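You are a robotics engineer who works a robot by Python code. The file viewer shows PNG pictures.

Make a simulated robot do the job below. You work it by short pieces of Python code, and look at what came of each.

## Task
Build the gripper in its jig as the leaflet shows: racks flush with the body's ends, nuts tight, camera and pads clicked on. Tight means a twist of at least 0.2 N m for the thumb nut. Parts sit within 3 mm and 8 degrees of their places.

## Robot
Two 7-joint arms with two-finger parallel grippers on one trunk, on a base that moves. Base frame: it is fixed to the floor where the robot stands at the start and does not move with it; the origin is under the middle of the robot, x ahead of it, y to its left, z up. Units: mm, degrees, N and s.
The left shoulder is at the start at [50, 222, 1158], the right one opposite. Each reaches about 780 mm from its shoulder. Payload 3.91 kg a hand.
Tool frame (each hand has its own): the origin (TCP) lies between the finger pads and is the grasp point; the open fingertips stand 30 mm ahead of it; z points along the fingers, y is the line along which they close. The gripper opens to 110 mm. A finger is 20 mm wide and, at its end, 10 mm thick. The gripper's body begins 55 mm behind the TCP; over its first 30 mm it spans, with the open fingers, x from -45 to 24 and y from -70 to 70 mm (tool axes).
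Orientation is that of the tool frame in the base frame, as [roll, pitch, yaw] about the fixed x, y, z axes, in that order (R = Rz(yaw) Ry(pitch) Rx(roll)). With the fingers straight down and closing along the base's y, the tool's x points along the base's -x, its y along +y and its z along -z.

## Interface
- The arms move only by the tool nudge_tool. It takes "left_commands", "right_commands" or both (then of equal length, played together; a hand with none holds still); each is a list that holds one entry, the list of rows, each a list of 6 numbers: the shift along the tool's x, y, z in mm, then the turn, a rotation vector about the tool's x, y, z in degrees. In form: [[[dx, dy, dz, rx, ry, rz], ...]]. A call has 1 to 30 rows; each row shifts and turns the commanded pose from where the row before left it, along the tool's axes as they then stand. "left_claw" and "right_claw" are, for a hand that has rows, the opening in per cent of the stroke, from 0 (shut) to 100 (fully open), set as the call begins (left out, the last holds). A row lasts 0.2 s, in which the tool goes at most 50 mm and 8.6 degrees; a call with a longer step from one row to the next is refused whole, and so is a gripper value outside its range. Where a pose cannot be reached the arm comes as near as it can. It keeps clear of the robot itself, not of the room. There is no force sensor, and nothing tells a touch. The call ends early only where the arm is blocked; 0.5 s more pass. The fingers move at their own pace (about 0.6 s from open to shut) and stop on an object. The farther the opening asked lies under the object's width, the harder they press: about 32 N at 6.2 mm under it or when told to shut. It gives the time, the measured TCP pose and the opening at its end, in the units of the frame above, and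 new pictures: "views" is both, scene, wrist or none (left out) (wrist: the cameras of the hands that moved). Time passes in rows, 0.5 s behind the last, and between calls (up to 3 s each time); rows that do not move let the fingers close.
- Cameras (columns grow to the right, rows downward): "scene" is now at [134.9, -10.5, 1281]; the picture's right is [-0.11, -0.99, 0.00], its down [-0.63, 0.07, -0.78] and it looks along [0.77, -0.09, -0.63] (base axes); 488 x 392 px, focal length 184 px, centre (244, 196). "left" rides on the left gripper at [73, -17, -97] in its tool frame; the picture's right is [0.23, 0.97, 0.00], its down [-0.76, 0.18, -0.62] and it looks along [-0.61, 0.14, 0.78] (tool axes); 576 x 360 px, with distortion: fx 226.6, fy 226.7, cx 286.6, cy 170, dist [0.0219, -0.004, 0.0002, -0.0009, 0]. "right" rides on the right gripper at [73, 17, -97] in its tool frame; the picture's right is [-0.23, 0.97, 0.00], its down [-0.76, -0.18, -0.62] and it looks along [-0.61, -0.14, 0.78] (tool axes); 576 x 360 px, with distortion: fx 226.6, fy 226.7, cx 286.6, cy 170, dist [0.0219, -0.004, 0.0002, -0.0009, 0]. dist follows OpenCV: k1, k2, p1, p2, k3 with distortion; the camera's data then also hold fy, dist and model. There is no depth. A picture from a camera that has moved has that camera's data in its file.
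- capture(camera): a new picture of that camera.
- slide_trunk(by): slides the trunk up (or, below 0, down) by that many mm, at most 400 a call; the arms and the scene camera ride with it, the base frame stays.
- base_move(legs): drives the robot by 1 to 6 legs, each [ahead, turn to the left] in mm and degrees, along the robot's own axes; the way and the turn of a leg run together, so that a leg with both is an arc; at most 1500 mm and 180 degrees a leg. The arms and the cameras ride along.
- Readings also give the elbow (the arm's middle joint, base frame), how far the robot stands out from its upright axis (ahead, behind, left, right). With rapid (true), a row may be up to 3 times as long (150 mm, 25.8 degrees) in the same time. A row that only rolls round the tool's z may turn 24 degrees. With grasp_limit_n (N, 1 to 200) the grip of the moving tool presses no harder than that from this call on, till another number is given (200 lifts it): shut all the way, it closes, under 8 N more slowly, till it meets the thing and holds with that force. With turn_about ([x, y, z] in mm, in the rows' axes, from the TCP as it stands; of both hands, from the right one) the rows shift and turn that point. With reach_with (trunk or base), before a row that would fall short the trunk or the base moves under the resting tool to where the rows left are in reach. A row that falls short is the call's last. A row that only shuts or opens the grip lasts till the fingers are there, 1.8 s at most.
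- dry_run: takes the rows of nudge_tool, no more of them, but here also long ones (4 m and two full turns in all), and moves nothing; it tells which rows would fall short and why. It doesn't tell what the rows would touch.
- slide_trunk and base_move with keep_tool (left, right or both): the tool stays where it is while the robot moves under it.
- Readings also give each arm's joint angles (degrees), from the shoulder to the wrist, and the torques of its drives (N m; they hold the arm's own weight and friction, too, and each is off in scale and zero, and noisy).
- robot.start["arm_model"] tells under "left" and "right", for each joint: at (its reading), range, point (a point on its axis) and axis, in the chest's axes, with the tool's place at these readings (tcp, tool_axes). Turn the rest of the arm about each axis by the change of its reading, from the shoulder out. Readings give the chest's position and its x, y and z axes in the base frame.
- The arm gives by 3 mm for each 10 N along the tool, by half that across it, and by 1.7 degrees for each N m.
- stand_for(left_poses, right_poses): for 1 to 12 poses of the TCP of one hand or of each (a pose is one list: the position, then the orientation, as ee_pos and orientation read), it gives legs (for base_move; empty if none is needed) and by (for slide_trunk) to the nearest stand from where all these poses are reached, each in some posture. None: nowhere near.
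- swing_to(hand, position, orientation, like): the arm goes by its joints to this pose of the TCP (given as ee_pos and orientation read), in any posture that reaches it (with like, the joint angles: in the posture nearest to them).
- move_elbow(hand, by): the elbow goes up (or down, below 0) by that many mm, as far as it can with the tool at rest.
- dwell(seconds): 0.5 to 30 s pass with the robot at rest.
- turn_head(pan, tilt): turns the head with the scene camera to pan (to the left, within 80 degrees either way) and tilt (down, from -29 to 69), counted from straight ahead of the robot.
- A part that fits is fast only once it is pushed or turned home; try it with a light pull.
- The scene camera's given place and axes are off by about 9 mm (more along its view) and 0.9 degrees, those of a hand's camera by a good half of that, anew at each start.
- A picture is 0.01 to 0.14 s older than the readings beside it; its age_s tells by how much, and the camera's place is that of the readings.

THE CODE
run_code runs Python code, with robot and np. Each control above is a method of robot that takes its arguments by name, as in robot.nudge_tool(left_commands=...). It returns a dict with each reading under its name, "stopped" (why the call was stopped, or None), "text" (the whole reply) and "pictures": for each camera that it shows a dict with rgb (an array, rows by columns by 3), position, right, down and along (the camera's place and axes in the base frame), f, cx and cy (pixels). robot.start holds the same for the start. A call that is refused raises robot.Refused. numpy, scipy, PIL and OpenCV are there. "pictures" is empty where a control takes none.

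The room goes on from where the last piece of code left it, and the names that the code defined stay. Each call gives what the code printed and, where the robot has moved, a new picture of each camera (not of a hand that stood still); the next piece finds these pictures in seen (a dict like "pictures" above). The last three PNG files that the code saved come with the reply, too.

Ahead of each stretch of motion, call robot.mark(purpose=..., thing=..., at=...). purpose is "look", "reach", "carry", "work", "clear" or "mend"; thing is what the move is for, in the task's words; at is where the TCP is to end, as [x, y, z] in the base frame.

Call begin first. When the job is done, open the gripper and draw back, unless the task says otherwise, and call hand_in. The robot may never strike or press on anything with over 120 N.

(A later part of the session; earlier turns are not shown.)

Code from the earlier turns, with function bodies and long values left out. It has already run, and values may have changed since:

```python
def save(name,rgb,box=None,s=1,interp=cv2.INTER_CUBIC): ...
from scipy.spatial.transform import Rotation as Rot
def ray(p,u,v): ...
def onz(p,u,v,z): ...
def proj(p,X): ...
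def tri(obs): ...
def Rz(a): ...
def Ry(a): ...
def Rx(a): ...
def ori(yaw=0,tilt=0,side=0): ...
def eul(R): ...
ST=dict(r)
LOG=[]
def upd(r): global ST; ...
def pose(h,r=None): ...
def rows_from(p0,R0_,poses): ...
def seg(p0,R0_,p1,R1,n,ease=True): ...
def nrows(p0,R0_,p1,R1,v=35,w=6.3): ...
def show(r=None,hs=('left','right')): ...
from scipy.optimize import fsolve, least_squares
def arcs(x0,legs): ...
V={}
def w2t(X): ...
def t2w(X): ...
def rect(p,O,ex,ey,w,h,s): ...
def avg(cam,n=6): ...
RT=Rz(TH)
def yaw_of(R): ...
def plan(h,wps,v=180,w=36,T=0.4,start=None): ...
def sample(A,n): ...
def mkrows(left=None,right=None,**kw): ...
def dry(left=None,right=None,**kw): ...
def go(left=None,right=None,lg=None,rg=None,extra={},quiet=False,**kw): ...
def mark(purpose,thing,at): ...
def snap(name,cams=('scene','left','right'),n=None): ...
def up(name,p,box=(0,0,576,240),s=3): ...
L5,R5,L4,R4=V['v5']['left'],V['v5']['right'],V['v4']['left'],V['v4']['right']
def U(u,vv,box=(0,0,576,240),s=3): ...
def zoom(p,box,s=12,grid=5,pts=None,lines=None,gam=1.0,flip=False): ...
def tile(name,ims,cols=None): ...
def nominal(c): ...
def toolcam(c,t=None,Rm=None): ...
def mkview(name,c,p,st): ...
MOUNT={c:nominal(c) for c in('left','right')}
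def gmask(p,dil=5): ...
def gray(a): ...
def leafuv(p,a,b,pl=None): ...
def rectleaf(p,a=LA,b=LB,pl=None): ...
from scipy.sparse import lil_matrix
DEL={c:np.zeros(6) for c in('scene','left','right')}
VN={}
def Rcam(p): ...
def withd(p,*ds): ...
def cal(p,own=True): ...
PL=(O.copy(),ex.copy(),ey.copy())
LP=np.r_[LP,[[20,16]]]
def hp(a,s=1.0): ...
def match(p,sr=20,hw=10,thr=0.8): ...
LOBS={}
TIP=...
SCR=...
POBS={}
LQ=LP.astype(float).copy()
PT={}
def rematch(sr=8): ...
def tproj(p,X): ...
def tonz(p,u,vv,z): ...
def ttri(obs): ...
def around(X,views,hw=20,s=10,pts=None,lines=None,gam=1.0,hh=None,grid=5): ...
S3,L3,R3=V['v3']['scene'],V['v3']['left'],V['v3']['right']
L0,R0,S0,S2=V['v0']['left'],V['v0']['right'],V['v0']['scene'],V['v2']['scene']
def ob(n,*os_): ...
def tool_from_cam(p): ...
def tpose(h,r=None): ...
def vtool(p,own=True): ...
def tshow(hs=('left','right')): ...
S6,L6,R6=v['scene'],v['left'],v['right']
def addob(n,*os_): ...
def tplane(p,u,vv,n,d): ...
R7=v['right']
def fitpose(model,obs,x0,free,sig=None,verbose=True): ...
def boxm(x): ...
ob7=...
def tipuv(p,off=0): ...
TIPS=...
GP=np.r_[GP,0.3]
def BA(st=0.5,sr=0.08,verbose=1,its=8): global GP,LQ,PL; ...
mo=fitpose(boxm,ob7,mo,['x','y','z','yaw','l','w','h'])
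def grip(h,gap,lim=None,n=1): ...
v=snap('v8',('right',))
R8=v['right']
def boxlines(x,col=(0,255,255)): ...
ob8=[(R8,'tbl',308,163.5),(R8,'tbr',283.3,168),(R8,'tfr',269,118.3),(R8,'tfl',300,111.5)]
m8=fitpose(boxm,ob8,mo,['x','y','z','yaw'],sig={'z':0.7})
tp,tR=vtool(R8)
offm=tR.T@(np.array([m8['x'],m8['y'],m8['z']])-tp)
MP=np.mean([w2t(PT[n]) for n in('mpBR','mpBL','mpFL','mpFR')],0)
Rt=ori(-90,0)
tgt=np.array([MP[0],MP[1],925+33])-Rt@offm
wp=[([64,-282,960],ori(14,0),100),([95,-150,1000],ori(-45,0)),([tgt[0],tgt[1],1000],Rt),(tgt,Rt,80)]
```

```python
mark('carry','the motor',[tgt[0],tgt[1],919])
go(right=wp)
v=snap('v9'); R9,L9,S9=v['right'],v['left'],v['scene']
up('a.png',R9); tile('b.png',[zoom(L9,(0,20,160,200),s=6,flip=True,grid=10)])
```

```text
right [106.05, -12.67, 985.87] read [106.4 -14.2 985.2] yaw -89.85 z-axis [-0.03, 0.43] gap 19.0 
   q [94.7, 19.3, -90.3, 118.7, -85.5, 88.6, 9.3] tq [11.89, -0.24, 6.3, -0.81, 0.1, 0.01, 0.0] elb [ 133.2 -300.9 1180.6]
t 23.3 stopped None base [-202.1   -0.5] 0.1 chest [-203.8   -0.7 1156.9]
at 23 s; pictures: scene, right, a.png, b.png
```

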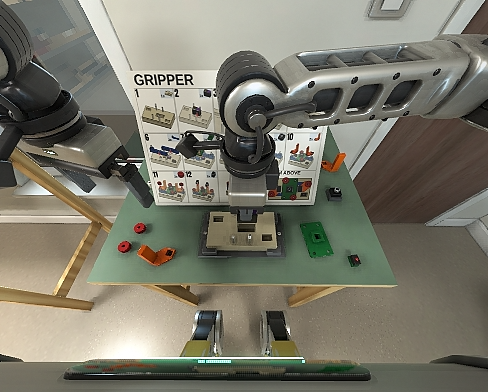

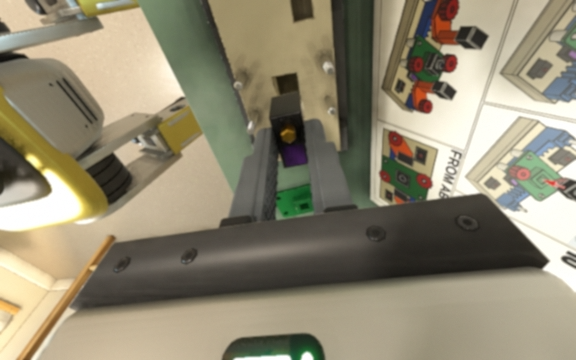

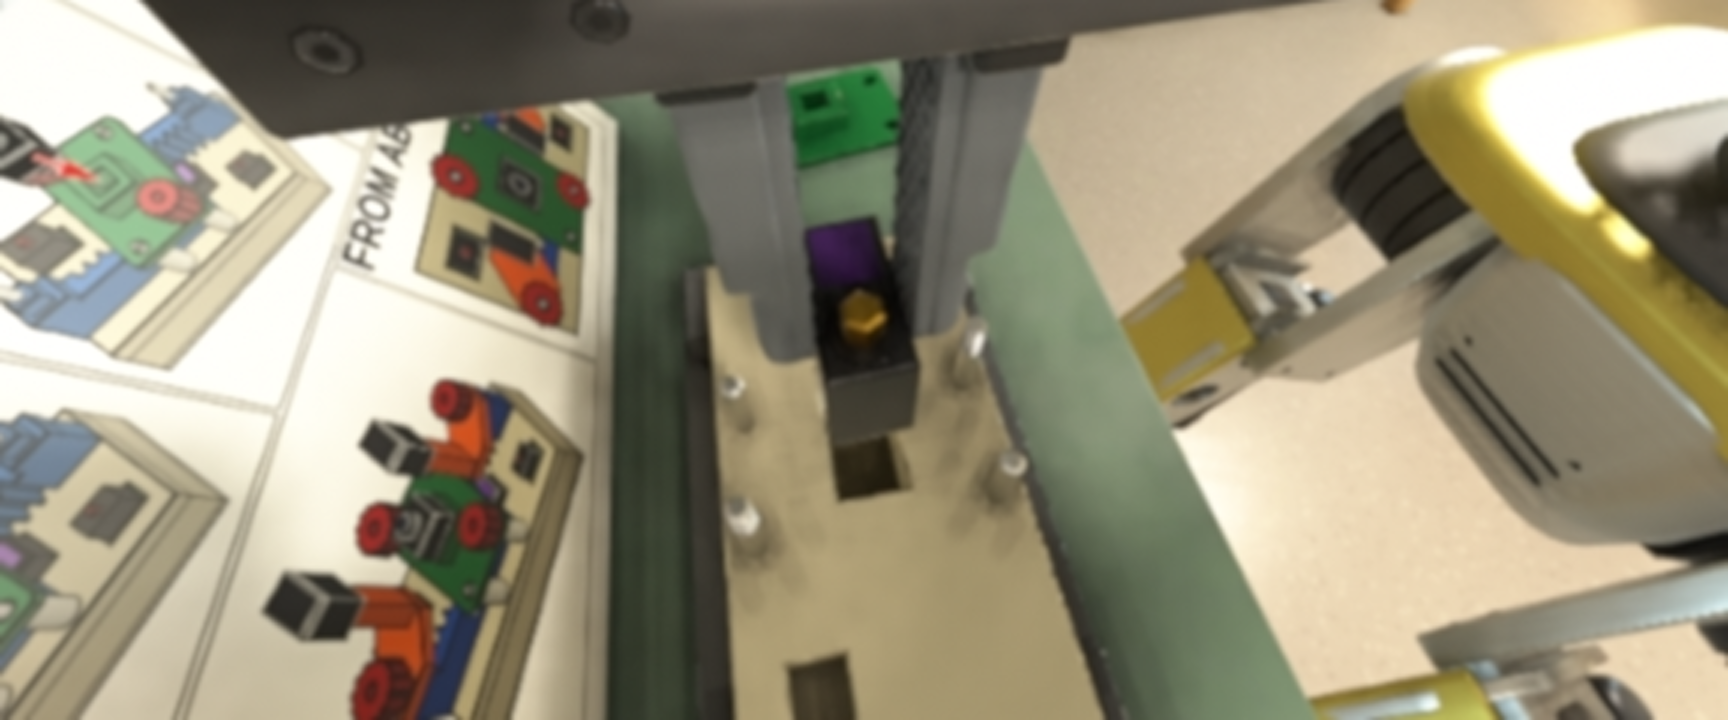

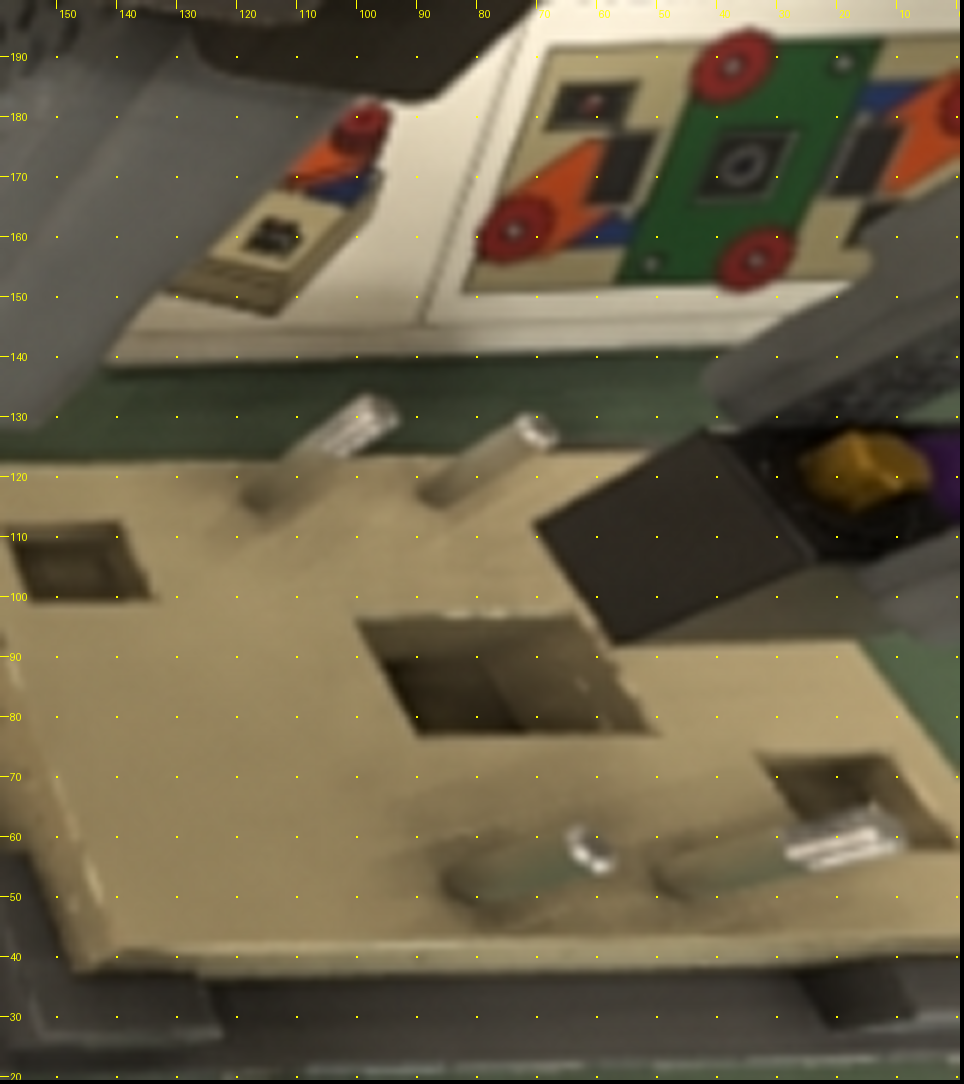

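```python
for c in v: LOBS['v9',c]=match(v[c],sr=8); print(c,len(LOBS['v9',c]))
BA()
nm=[n for n in PT if n[:2] in('mp','sw','pi')]
tile('a.png',[zoom(R9,(225,0,350,135),s=11,flip=True,gam=.8,pts=proj(cal(R9),[PT[n] for n in nm]))])
```

```text
scene 81
left 10
right 32
scene [ 10.24 -10.2   -5.53   0.36  -0.19  -0.14] +- [0.61 0.75 0.76 0.08 0.07 0.05]
left [-0.06 -1.11 -4.64  0.49  0.12 -0.26] +- [0.17 0.47 0.64 0.08 0.06 0.05]
right [-4.09  0.18 -0.95 -0.3   0.63 -0.98] +- [0.15 0.47 0.64 0.08 0.06 0.05]
GP [  9.7   30.04  23.48  24.99  45.51 -63.86   0.62] mounts [ 76.65 -18.22 -99.93] [ 74.37  13.42 -97.85] chi2 380.08429830416026
('v0', 'left') world [0.12 0.29 0.05] [-0.05  0.08  0.01] 8 rms 0.08
('v3', 'left') world [ 0.59 -0.71  0.36] [-0.06 -0.06 -0.08] 62 rms 0.07
('v3', 'right') world [ 0.39 -0.42 -0.19] [-0.03 -0.03  0.  ] 54 rms 0.11
('v4', 'left') world [-0.61  0.15  0.1 ] [ 0.04 -0.05  0.02] 98 rms 0.06
('v4', 'right') world [ 0.26  0.86 -0.04] [0.04 0.02 0.01] 33 rms 0.15
('v5', 'right') world [-0.71 -0.02  0.11] [ 0.05  0.04 -0.05] 6 rms 0.13
('v6', 'left') world [ 0.3  -0.01 -0.23] [-0.02  0.06  0.01] 16 rms 0.07
('v6', 'right') world [ 0.51 -0.17  0.24] [-0.03 -0.02  0.06] 5 rms 0.07
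('v9', 'left') world [-0.62  0.36 -0.14] [ 0.07 -0.03 -0.01] 10 rms 0.06
('v9', 'right') world [-0.18 -0.34 -0.2 ] [-0.03 -0.02  0.04] 32 rms 0.12
leaf O [ 337.21  233.34 1120.18] [ 0.01 -1.   -0.  ] [-0.5  -0.   -0.87] bodyBR [146.49 -80.6  885.26]
at 23 s; pictures: a.png
```

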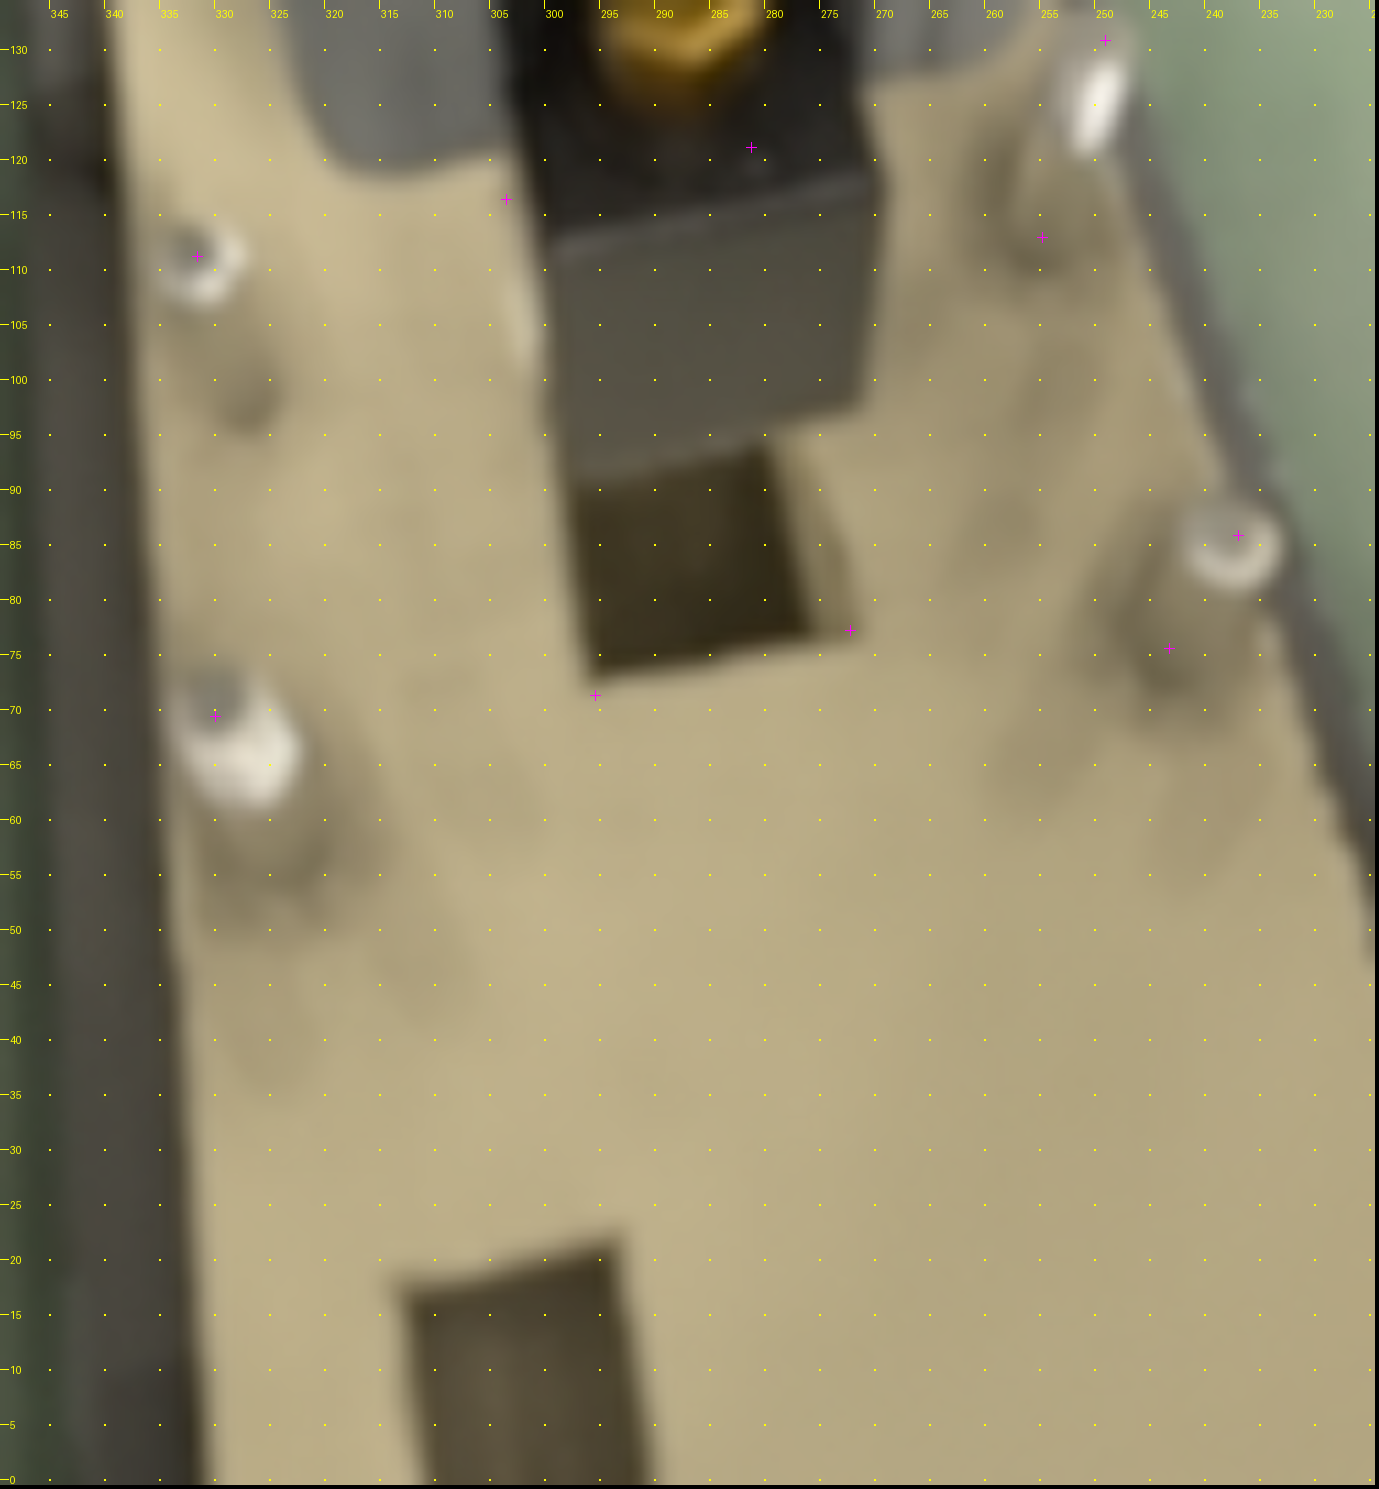

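```python
for n,u,vv in [('mpBL',296.3,72.3),('mpFL',271.4,76.7),('pinBRtop',331.8,111.7),('pinBLtop',330,71.3),('pinFLtop',237.7,86.5),('pinFRtop',249.3,131.5)]: addob(n,(R9,u,vv))
ob('swL_BR',(R9,313.5,18),(L6,140,112.7),(S3,222.7,216.3)); ob('swL_FR',(R9,293,22.5),(L6,133.8,99.7),(S3,222.7,221.7))
for n,u,vv in [('mpBL',100.3,96.3),('mpFL',89.8,76.7),('mpFR',49,77.2),('swL_BR',139.4,112.6),('swL_FR',133.5,99.5),('pinBLtop',97,130.7),('pinBRtop',70,127.7),('swR_BR',11,73.7)]: addob(n,(L9,u,vv))
BA(verbose=0)
for n in PT: print(n,np.round(w2t(PT[n]),2).tolist())
ob9=[(R9,'ufl',297.5,90.3),(R9,'ufr',271.2,97),(R9,'tfl',300,111.7),(R9,'tfr',269,118.5),(R9,'tbl',308,163.5),(R9,'tbr',283.3,168),(L9,'ufl',71,112.3),(L9,'ufr',57.5,92),(L9,'tfr',23.5,105),(L9,'tfl',43,127.5)]
m9=fitpose(boxm,ob9,dict(mo,x=105,y=-14,z=959,yaw=-90),['x','y','z','yaw','h','l','w'])
tp,tR=vtool(R9); print(np.round(tp,2),yaw_of(tR)); offm=tR.T@(np.array([m9['x'],m9['y'],m9['z']])-tp); print(np.round(offm,2))
```

```text
bodyBR [146.52, -80.62, 885.34]
swR_BR [89.8, -71.54, 884.89]
screwR [104.44, -92.52, 856.07]
mpBR [114.72, -34.29, 885.02]
mpFL [94.23, 6.85, 885.69]
mpFR [93.44, -33.78, 886.93]
bodyFR [62.82, -79.88, 884.11]
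pinFLtop [70.88, 12.46, 911.8]
pinFRtop [70.7, -20.6, 921.35]
pinFLbase [71.32, 12.78, 886.58]
pinFRbase [71.08, -20.91, 886.54]
m_bfl [121.29, -256.19, 853.95]
m_tfr [126.03, -274.84, 883.94]
tabFL [-3.33, 318.77, 846.73]
bodyBL [145.6, 72.34, 888.41]
swL_BL [134.52, 63.16, 885.27]
mpBL [115.12, 6.08, 885.1]
screwL [104.61, 84.79, 856.09]
pinBLtop [138.88, 11.69, 919.69]
pinBRtop [138.36, -21.78, 912.06]
swL_BR [134.45, 40.17, 885.18]
swL_FR [119.25, 40.48, 885.54]
{'x': '105.44+-0.08', 'y': '-14.71+-0.19', 'z': '958.92+-0.25', 'yaw': '-89.94+-0.21', 'h': '32.70+-0.25', 'l': '38.94+-0.22', 'w': '18.95+-0.13'} res [ 0.3  1.1  0.3 -0.1 -0.2 -0.5 -0.6 -1.   1.6 -0.1 -0.5 -0.1 -0.1 -0.8  0.1 -0.5  0.8  0.6 -1.6 -0.1]
[105.9 -13.  985.6] -89.9431713006014
[-1.9 -0.5 26.7]
at 23 s; pictures: none, as the robot has not moved
```

```python
def rel(h,d,dyaw=0,v=50,w=30,gap=None,extra={},via=None,T=0.3,quiet=False):
    p,R=tpose(h); R1=Rz(dyaw)@R
    wp=([(p+np.array(via,float),R1)] if via is not None else [])+[(p+np.array(d,float),R1)]
    return go(**{h:wp,('lg' if h=='left' else 'rg'):gap},v=v,w=w,extra=extra,T=T,quiet=quiet)
def locate(p,obs=(),leaf=True,st=0.8,sr=0.12,verbose=True):
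    """fit this view's own pose correction to the leaflet and to named points"""
    k=(p['name'],p['cam']); VN.pop(k,None)
    o=match(p,sr=6) if leaf else {}
    if len(o)<4: o={}
    ks=list(o); X=[PL[0]+LQ[i,0]*PL[1]+LQ[i,1]*PL[2] for i in ks]; uv=[o[i] for i in ks]; w=[0.3]*len(ks)
    for n,u,vv in obs: X.append(PT[n] if isinstance(n,str) else t2w(n)); uv.append([u,vv]); w.append(0.4)
    if not X: 
        print('no landmarks'); return
    X=np.array(X); uv=np.array(uv); w=np.array(w)[:,None]
    f=lambda d: np.r_[((proj(withd(p,DEL[p['cam']],d),X)-uv)/w).ravel(),d/([st]*3+[sr]*3)]
    s=least_squares(f,np.zeros(6),loss='soft_l1',f_scale=2); VN[k]=s.x; 
    if len(o)>=6: LOBS[k]=o
    if verbose:
        r=(s.fun[:-6].reshape(-1,2)*w); print(k,'n',len(ks),'corr',np.round(RT.T@Rcam(p)@s.x[:3],2),np.round(s.x[3:],2).tolist(),'rms %.2f'%np.sqrt((r**2).mean()),'pts',np.round(r[len(ks):],1).tolist(), 'tool',np.round(vtool(p)[0],2).tolist() if p['cam']!='scene' else '')
rel('right',[-0.9,0.75,-36.5],dyaw=-0.45,via=[-0.9,0.75,-15])
v=snap('v10',('right','left')); R10,L10=v['right'],v['left']
locate(R10); locate(L10)
def held(p,off,dyaw=0):
    tp,tR=vtool(p); c=tp+tR@off; return dict(x=c[0],y=c[1],z=c[2],yaw=yaw_of(tR)+dyaw)
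m10=dict(m9,**held(R10,offm)); print(m10)
pk=[w2t(PT[n]) for n in('mpBL','mpBR','mpFR','mpFL','mpBL')]
tile('a.png',around([104.5,0,890],[R10,L10],hw=40,s=10,gam=.8,lines=boxlines(m10)+[(pk,(255,0,255))]))
```

```text
right [103.85, -11.53, 950.34] read [103.8 -14.2 949.5] yaw -90.27 z-axis [-0.01, 0.44] gap 19.0 
   q [91.0, 19.0, -94.2, 119.0, -91.1, 85.8, 10.4] tq [11.12, -0.14, 5.97, -0.18, -0.05, -0.1, 0.03] elb [ 135.6 -300.8 1159.4]
t 24.8 stopped None base [-202.1   -0.5] 0.1 chest [-203.8   -0.6 1156.9]
('v10', 'right') n 10 corr [-0.1 -0.7 -0.4] [-0.03, -0.01, 0.01] rms 0.12 pts [] tool [103.73, -12.3, 949.99]
no landmarks
{'x': np.float64(103.24777527324731), 'y': np.float64(-14.040919521121532), 'z': np.float64(923.3192870510718), 'yaw': np.float64(-90.28113076614784), 'l': np.float64(38.93561063743956), 'w': np.float64(18.953648859881557), 'h': np.float64(32.70412822459166)}
at 25 s; pictures: scene, right, a.png
```

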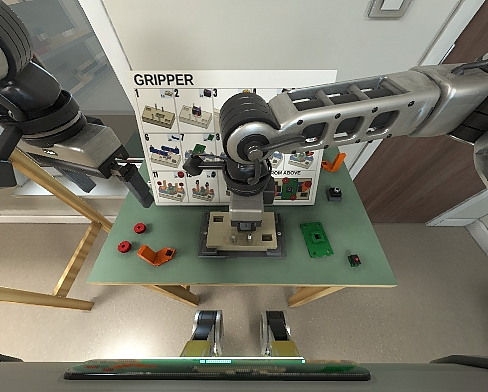

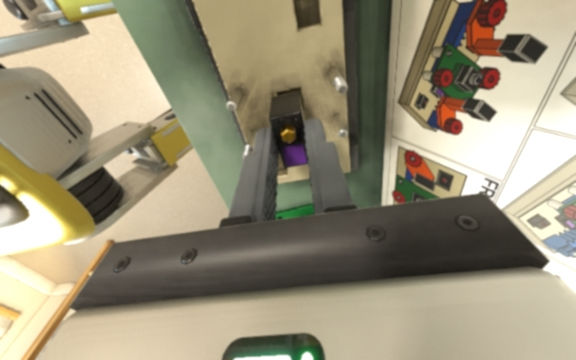

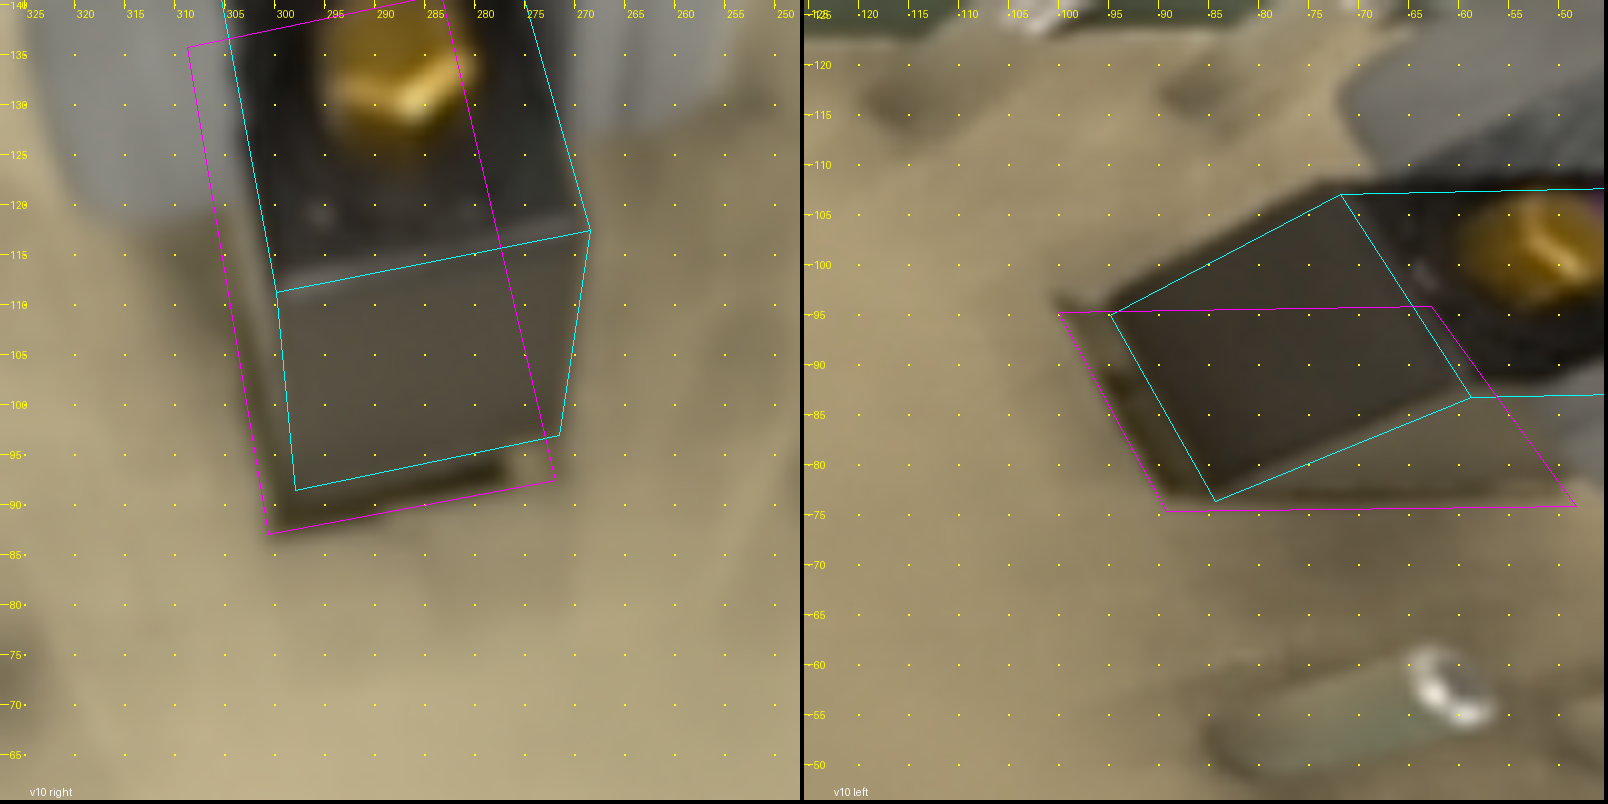

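```python
mark('carry','the motor',[104.9,-12.2,919])
rel('right',[1.2,0.1,-12],via=[1.2,0.1,-1.5],v=25)
v=snap('v11',('right','left')); R11,L11=v['right'],v['left']
locate(R11)
m11=dict(m9,**held(R11,offm)); print(m11)
tile('a.png',around([104.5,0,890],[R11,L11],hw=40,s=10,gam=.8,lines=boxlines(m11)+[(pk,(255,0,255))]))
```

```text
right [104.76, -11.36, 935.68] read [106.2 -12.  937.1] yaw -90.33 z-axis [-0.03, 0.42] gap 19.0 
   q [89.7, 19.0, -95.6, 118.5, -93.0, 84.8, 10.1] tq [11.01, -0.57, 5.75, 0.2, -0.14, -0.1, 0.04] elb [ 136.5 -301.2 1152.8]
t 26.0 stopped None base [-202.1   -0.5] 0.1 chest [-203.8   -0.6 1156.9]
('v11', 'right') n 17 corr [ 0.6 -0.8  1.1] [0.0, 0.03, 0.16] rms 0.17 pts [] tool [105.45, -12.18, 936.79]
{'x': np.float64(105.00800292038176), 'y': np.float64(-13.918840822115396), 'z': np.float64(910.1193474125033), 'yaw': np.float64(-90.43380496999694), 'l': np.float64(38.93561063743956), 'w': np.float64(18.953648859881557), 'h': np.float64(32.70412822459166)}
at 26 s; pictures: scene, right, a.png
```

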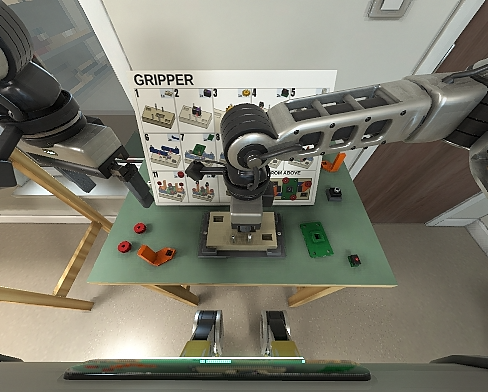

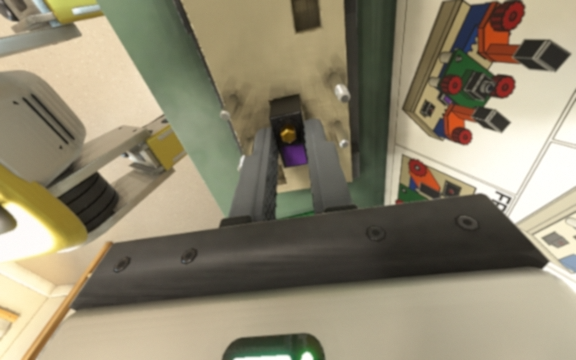

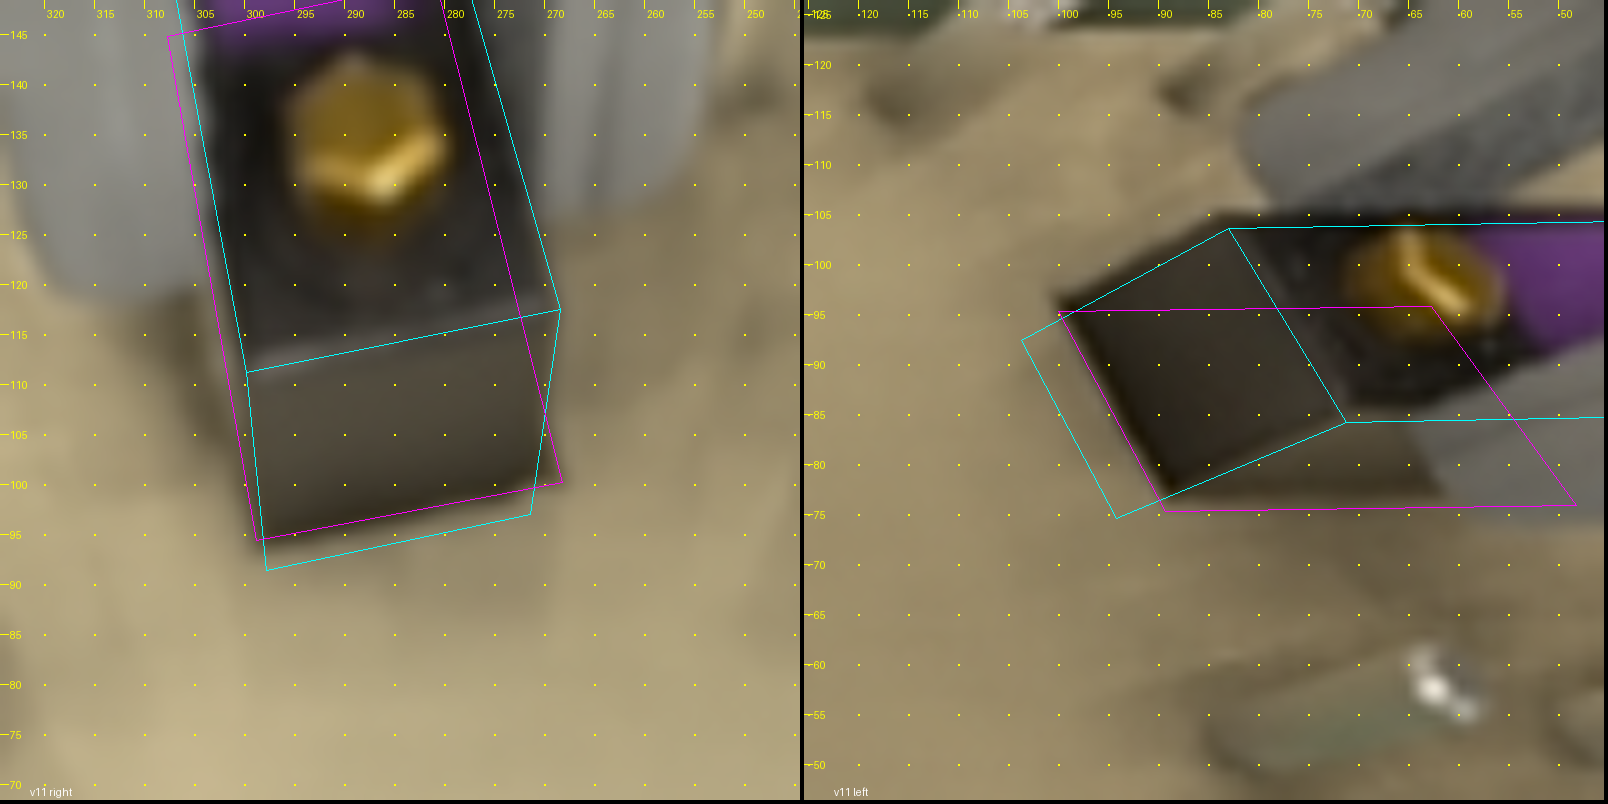

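```python
rel('right',[-0.2,0,-20.5],v=30)
v=snap('v12',('right','left')); R12,L12=v['right'],v['left']
locate(R12)
m12=dict(m9,**held(R12,offm)); print(m12)
tile('a.png',around([104.5,-5,890],[R12,L12],hw=40,s=10,gam=.8,lines=boxlines(m12)+[(pk,(255,0,255))]))
```

```text
right [104.17, -11.64, 920.86] read [105.7 -13.2 920. ] yaw -90.35 z-axis [0.12, 0.32] gap 19.0 
   q [88.0, 18.7, -97.4, 117.9, -95.6, 83.6, 10.2] tq [8.13, -0.33, 3.2, -0.85, -0.55, -0.32, 0.0] elb [ 135.1 -300.5 1145.5]
t 27.2 stopped None base [-202.1   -0.5] 0.1 chest [-204.7   -1.1 1155.1]
('v12', 'right') n 14 corr [ 1.1 -0.5 -0.4] [-0.0, 0.06, 0.04] rms 0.14 pts [] tool [105.37, -12.16, 920.46]
{'x': np.float64(104.9854238969529), 'y': np.float64(-13.951654916587882), 'z': np.float64(893.7937906526333), 'yaw': np.float64(-90.34930586671234), 'l': np.float64(38.93561063743956), 'w': np.float64(18.953648859881557), 'h': np.float64(32.70412822459166)}
at 27 s; pictures: scene, right, a.png
```

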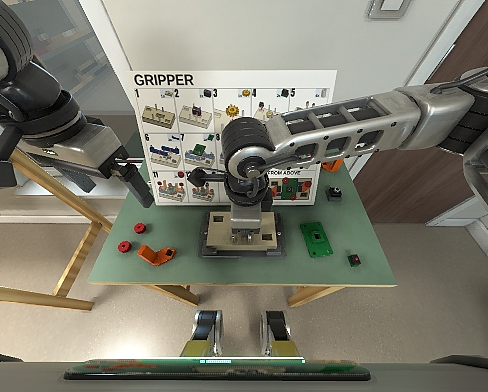

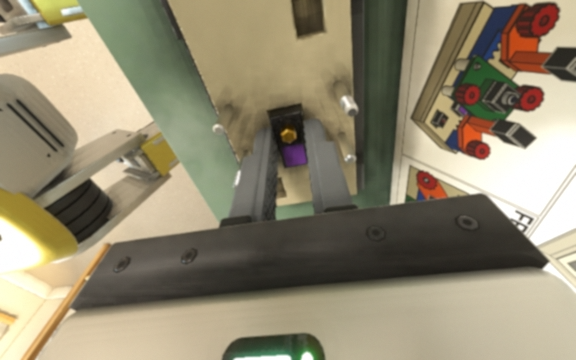

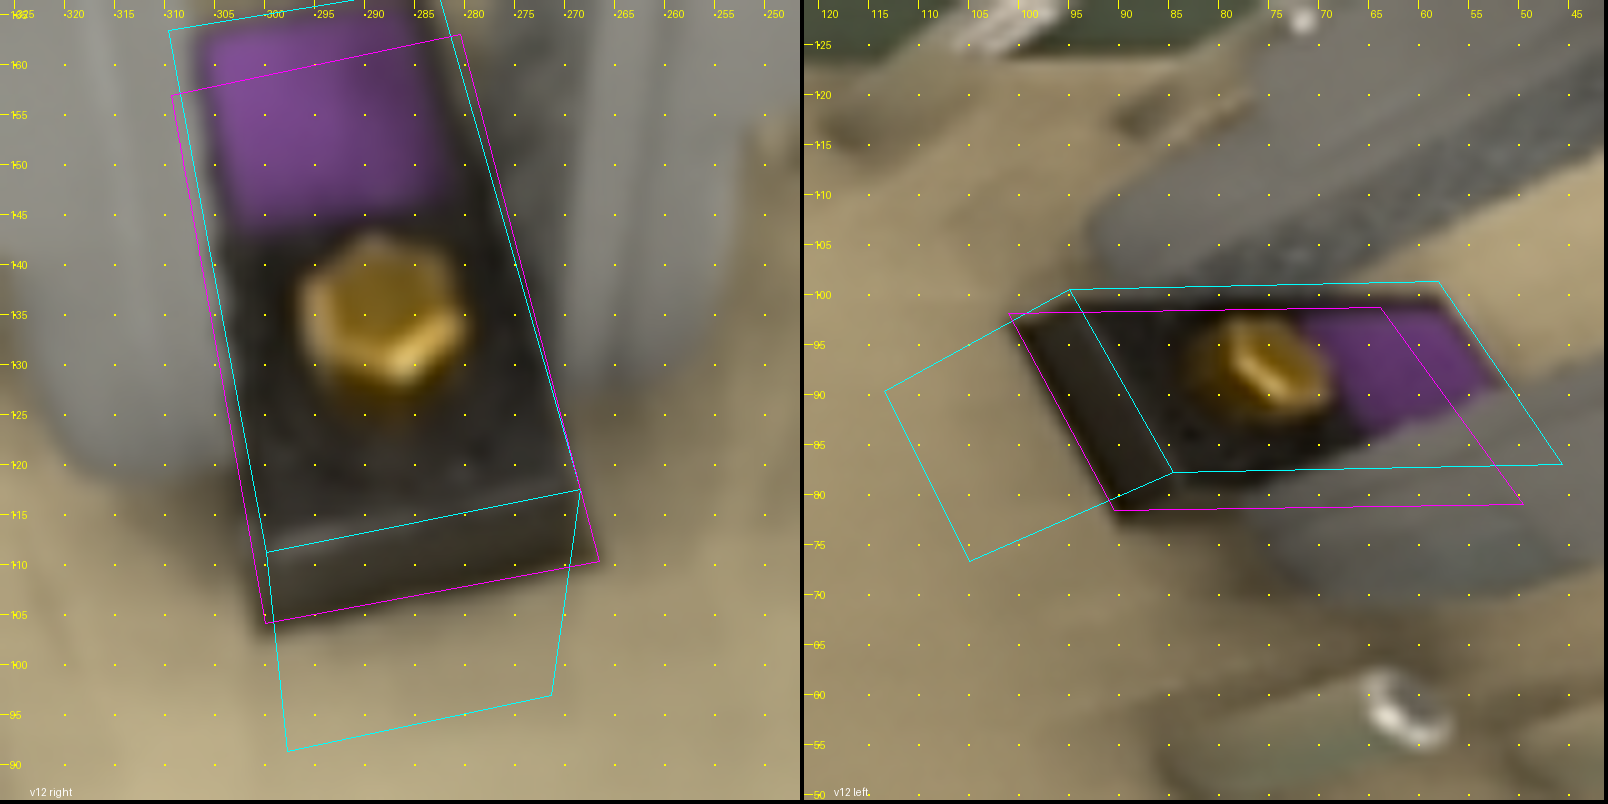

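```python
tile('a.png',[zoom(R9,(0,0,215,260),s=4,grid=10),zoom(R12,(0,0,215,260),s=4,grid=10)])
AM=robot.start['arm_model']
def fk(h,q,chest=None):
    """returns tcp, R, joint points, joint axes in the table frame (chest=(pos,R) in the table frame)"""
    m=AM[h]; R=np.eye(3); t=np.zeros(3); pts=[];ax=[]
    for i in range(7):
        a=np.array(m['axis'][i]); a=a/np.linalg.norm(a); p=np.array(m['point'][i]); pts.append(R@p+t); ax.append(R@a)
        Ri=Rot.from_rotvec(a*np.radians(q[i]-m['at'][i])).as_matrix(); t=t+R@(p-Ri@p); R=R@Ri
    cp,cR=chest or chest_now()
    return cp+cR@(R@np.array(m['tcp'])+t), cR@R@np.array(m['tool_axes']).T, np.array(pts)@cR.T+cp, np.array(ax)@cR.T
def chest_now(r=None):
    r=r or ST; return w2t(r['chest position']), RT.T@np.array(r['chest axes']).T
def jac(h,q,chest=None):
    p,R,pts,ax=fk(h,q,chest); return np.r_[np.cross(ax,p-pts).T,ax.T]
for r_ in LOG:
    for h in('right',):
        p,R,pts,ax=fk(h,r_[h+'_joint angles'],chest_now(r_)); print(r_['time_s'],h,p,w2t(r_[h+'_ee_pos'])-p,round(yaw_of(R),1),pts[3]-w2t(r_[h+'_elbow']))
```

```text
5.0 right [-204.7 -198.6 1117. ] [0.1 0.4 0. ] -6.1 [-2.8  3.3 -1.9]
8.9 right [ 176.4 -282.2 1117.4] [-0.4 -0.7 -0.8] 0.4 [1.6 0.4 3.5]
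10.9 right [ 162.1 -269.2 1051.3] [ 0.   0.  -0.3] 5.9 [ 0.5  1.2 -0.8]
12.8 right [ 145.  -259.1  979.5] [-0.4 -0.1 -0.9] 12.0 [-2.4 -0.1  1.1]
15.7 right [ 141.5 -264.9  935.1] [ 1.1 -1.3  1.6] 15.0 [ 1.3  0.3 -3.9]
17.2 right [  68.4 -284.2  933.1] [ 0.3 -0.5 -0. ] 14.5 [ 0.1  1.  -1.3]
18.3 right [  63.9 -283.6  909.4] [ 0.6 -0.   0.6] 14.4 [ 0.3 -0.8  2.7]
18.9 right [  64.  -283.3  909.4] [ 0.4 -0.2  0.7] 14.5 [ 0.3 -0.8  2.7]
23.3 right [105.5 -13.2 986.7] [ 0.9 -1.  -1.5] -89.8 [ 0.2 -0.8 -0.3]
24.8 right [103.9 -12.6 950.8] [-0.2 -1.6 -1.3] -90.3 [-0.8  0.7  1.1]
26.0 right [105.7 -13.  937.9] [ 0.5  1.1 -0.8] -90.3 [-1.7  1.1  0.6]
27.2 right [105.7 -13.3 919.6] [0.  0.  0.4] -90.4 [-1.2  1.2 -2.8]
at 27 s; pictures: a.png
```

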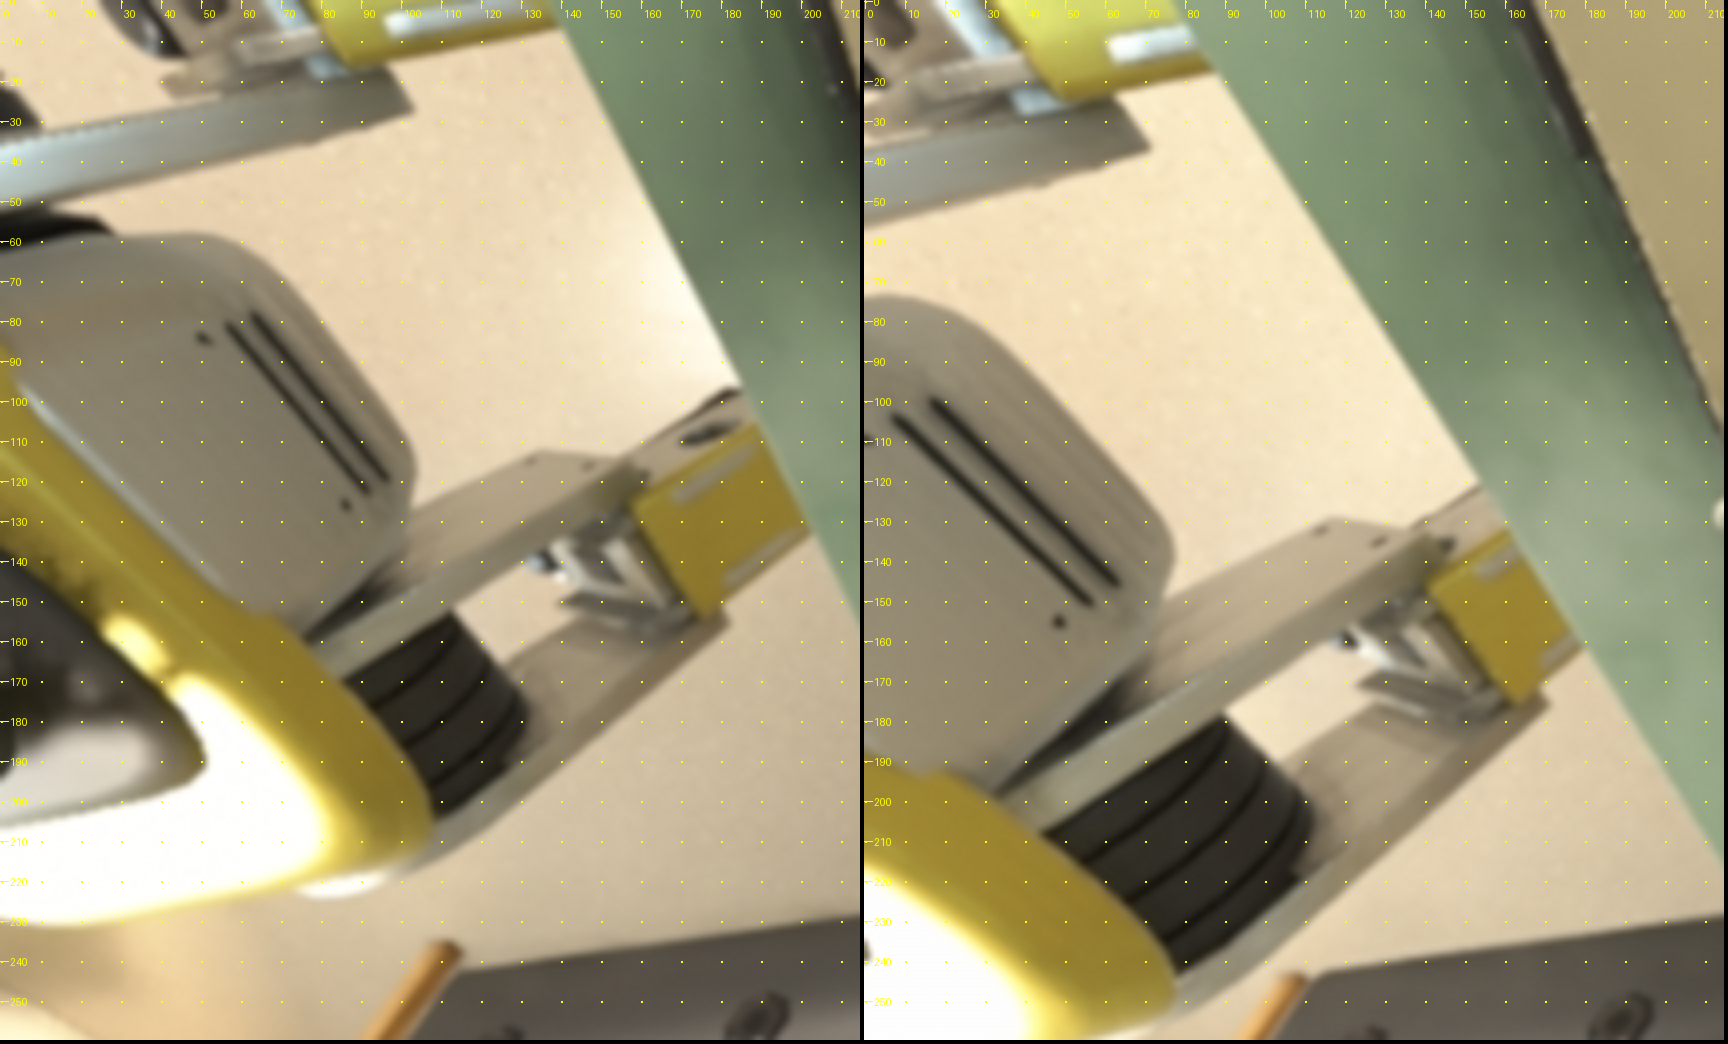

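```python
cp,_=chest_now()
for n,a,b in [('pelvis dot',(86,126),(48,155)),('pelvis corner',(104,117),(77,138)),('R knee outer',(182,155),(171,175)),('L knee inner',(103,27),(72,36)),('hip cyl',(132,179),(112,206)),('chest corner',(108,203),(77,246)),('R knee back',(134,112),(117,129)),('shin',(157,126),(141,144))]:
    X,e=ttri([(R9,*a),(R12,*b)]); print(n,X-[cp[0],cp[1],0],e)
for n,u,vv,z in [('wheel front R',275,311,100),('wheel outer R',291,330,150),('wheel inner',262,325,150)]: print(n,tonz(S3,u,vv,z)-[cp[0],cp[1],0])
for n,q in dict(gear=(630,558,860),pad1=(742,475,875),pad2=(765,590,875),rackAtip=(833,460,865),rackAstud=(873,585,885),nut3=(1028,577,864),nut4=(1185,552,864),sp4=(1140,425,872),sw2=(1214,431,868),rackBstud=(1290,488,885),rackBtip=(1415,518,865),BL=(501,434,852),BR=(1363,363,852)).items(): print(n,tonz(L5,*U(q[0],q[1]),q[2]))
for n,q in dict(sp1=(812,187),sp2=(822,312),sp3=(812,402)).items(): print(n,tonz(L3,q[0]/3-.33,q[1]/3-.33,872))
print('stand',tonz(L3,738/3,348/3,852),tonz(R3,1043/3,333/3,852),'finger2',tonz(R3,933/3,305/3,858),'camera',tonz(R3,918/3,108/3,882))
print('leaf top',ttri([(S3,127,70.7),(L4,*U(517,187))]),ttri([(S3,336.7,70),(S0,273,106.3)]))
print('left table',ttri([(S0,44,166.5),(S2,60,93),(V['v5']['scene'],20,125),(L3,1372/3,612/3)]), tonz(S2,0,153,835), tonz(S2,120,264,0))
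print('wall',tonz(S2,240,187,0),tonz(S2,400,175,0),tonz(S2,100,198,0),tonz(S2,425,175,0))
save('a.png',L6['rgb'],(370,0,576,260),5); save('b.png',R5['rgb'],(300,100,420,230),8)
```

```text
pelvis dot [ 22.  -27.8 799.1] [0.0, 0.0]
pelvis corner [-19.8 -43.8 719.8] [0.2, 0.2]
R knee outer [  38.7 -170.4  672.8] [0.2, 0.2]
L knee inner [ 36.   72.1 669.4] [0.1, 0.1]
hip cyl [ -21.8 -154.4  756.8] [0.2, 0.2]
chest corner [  28.4 -119.4  860.7] [0.8, 0.8]
R knee back [-30.6 -71.6 635.7] [0.8, 0.8]
shin [ 19.3 -97.7 665.9] [0.5, 0.5]
wheel front R [ 196.5 -175.5  100. ]
wheel outer R [ 114.6 -239.5  150. ]
wheel inner [134.1 -98.2 150. ]
gear [458.9 215.4 860. ]
pad1 [495.9 148.7 875. ]
pad2 [428.2 134.5 875. ]
rackAtip [505.   90.2 865. ]
rackAstud [421.3  74.4 885. ]
nut3 [423.  -18.9 864. ]
nut4 [ 427.4 -118.4  864. ]
sp4 [ 506.6 -121.   872. ]
sw2 [ 499.6 -172.5  868. ]
rackBstud [ 450.8 -190.3  885. ]
rackBtip [ 433.1 -272.9  865. ]
BL [553.  315.9 852. ]
BR [ 551.6 -327.2  852. ]
sp1 [248.1 256.5 872. ]
sp2 [317.5 273.9 872. ]
sp3 [388.  280.1 872. ]
stand [375.  228.1 852. ] [ 380.5 -191.8  852. ] finger2 [ 338.2 -258.   858. ] camera [ 217.8 -254.1  882. ]
leaf top (array([ 368.2,  251.4, 1101.5]), [8.3, 8.3]) (array([ 357.8, -202.6, 1106.6]), [0.2, 0.2])
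left table (array([556.3, 871. , 840.2]), [5.2, 4.1, 5.8, 10.7]) [148.  892.8 835. ] [ -1.4 892.1   0. ]
wall [570.   31.6   0. ] [  556.5 -1447.4     0. ] [ 575.4 1215.1    0. ] [  532.5 -1676.1     0. ]
at 27 s; pictures: a.png, b.png
```

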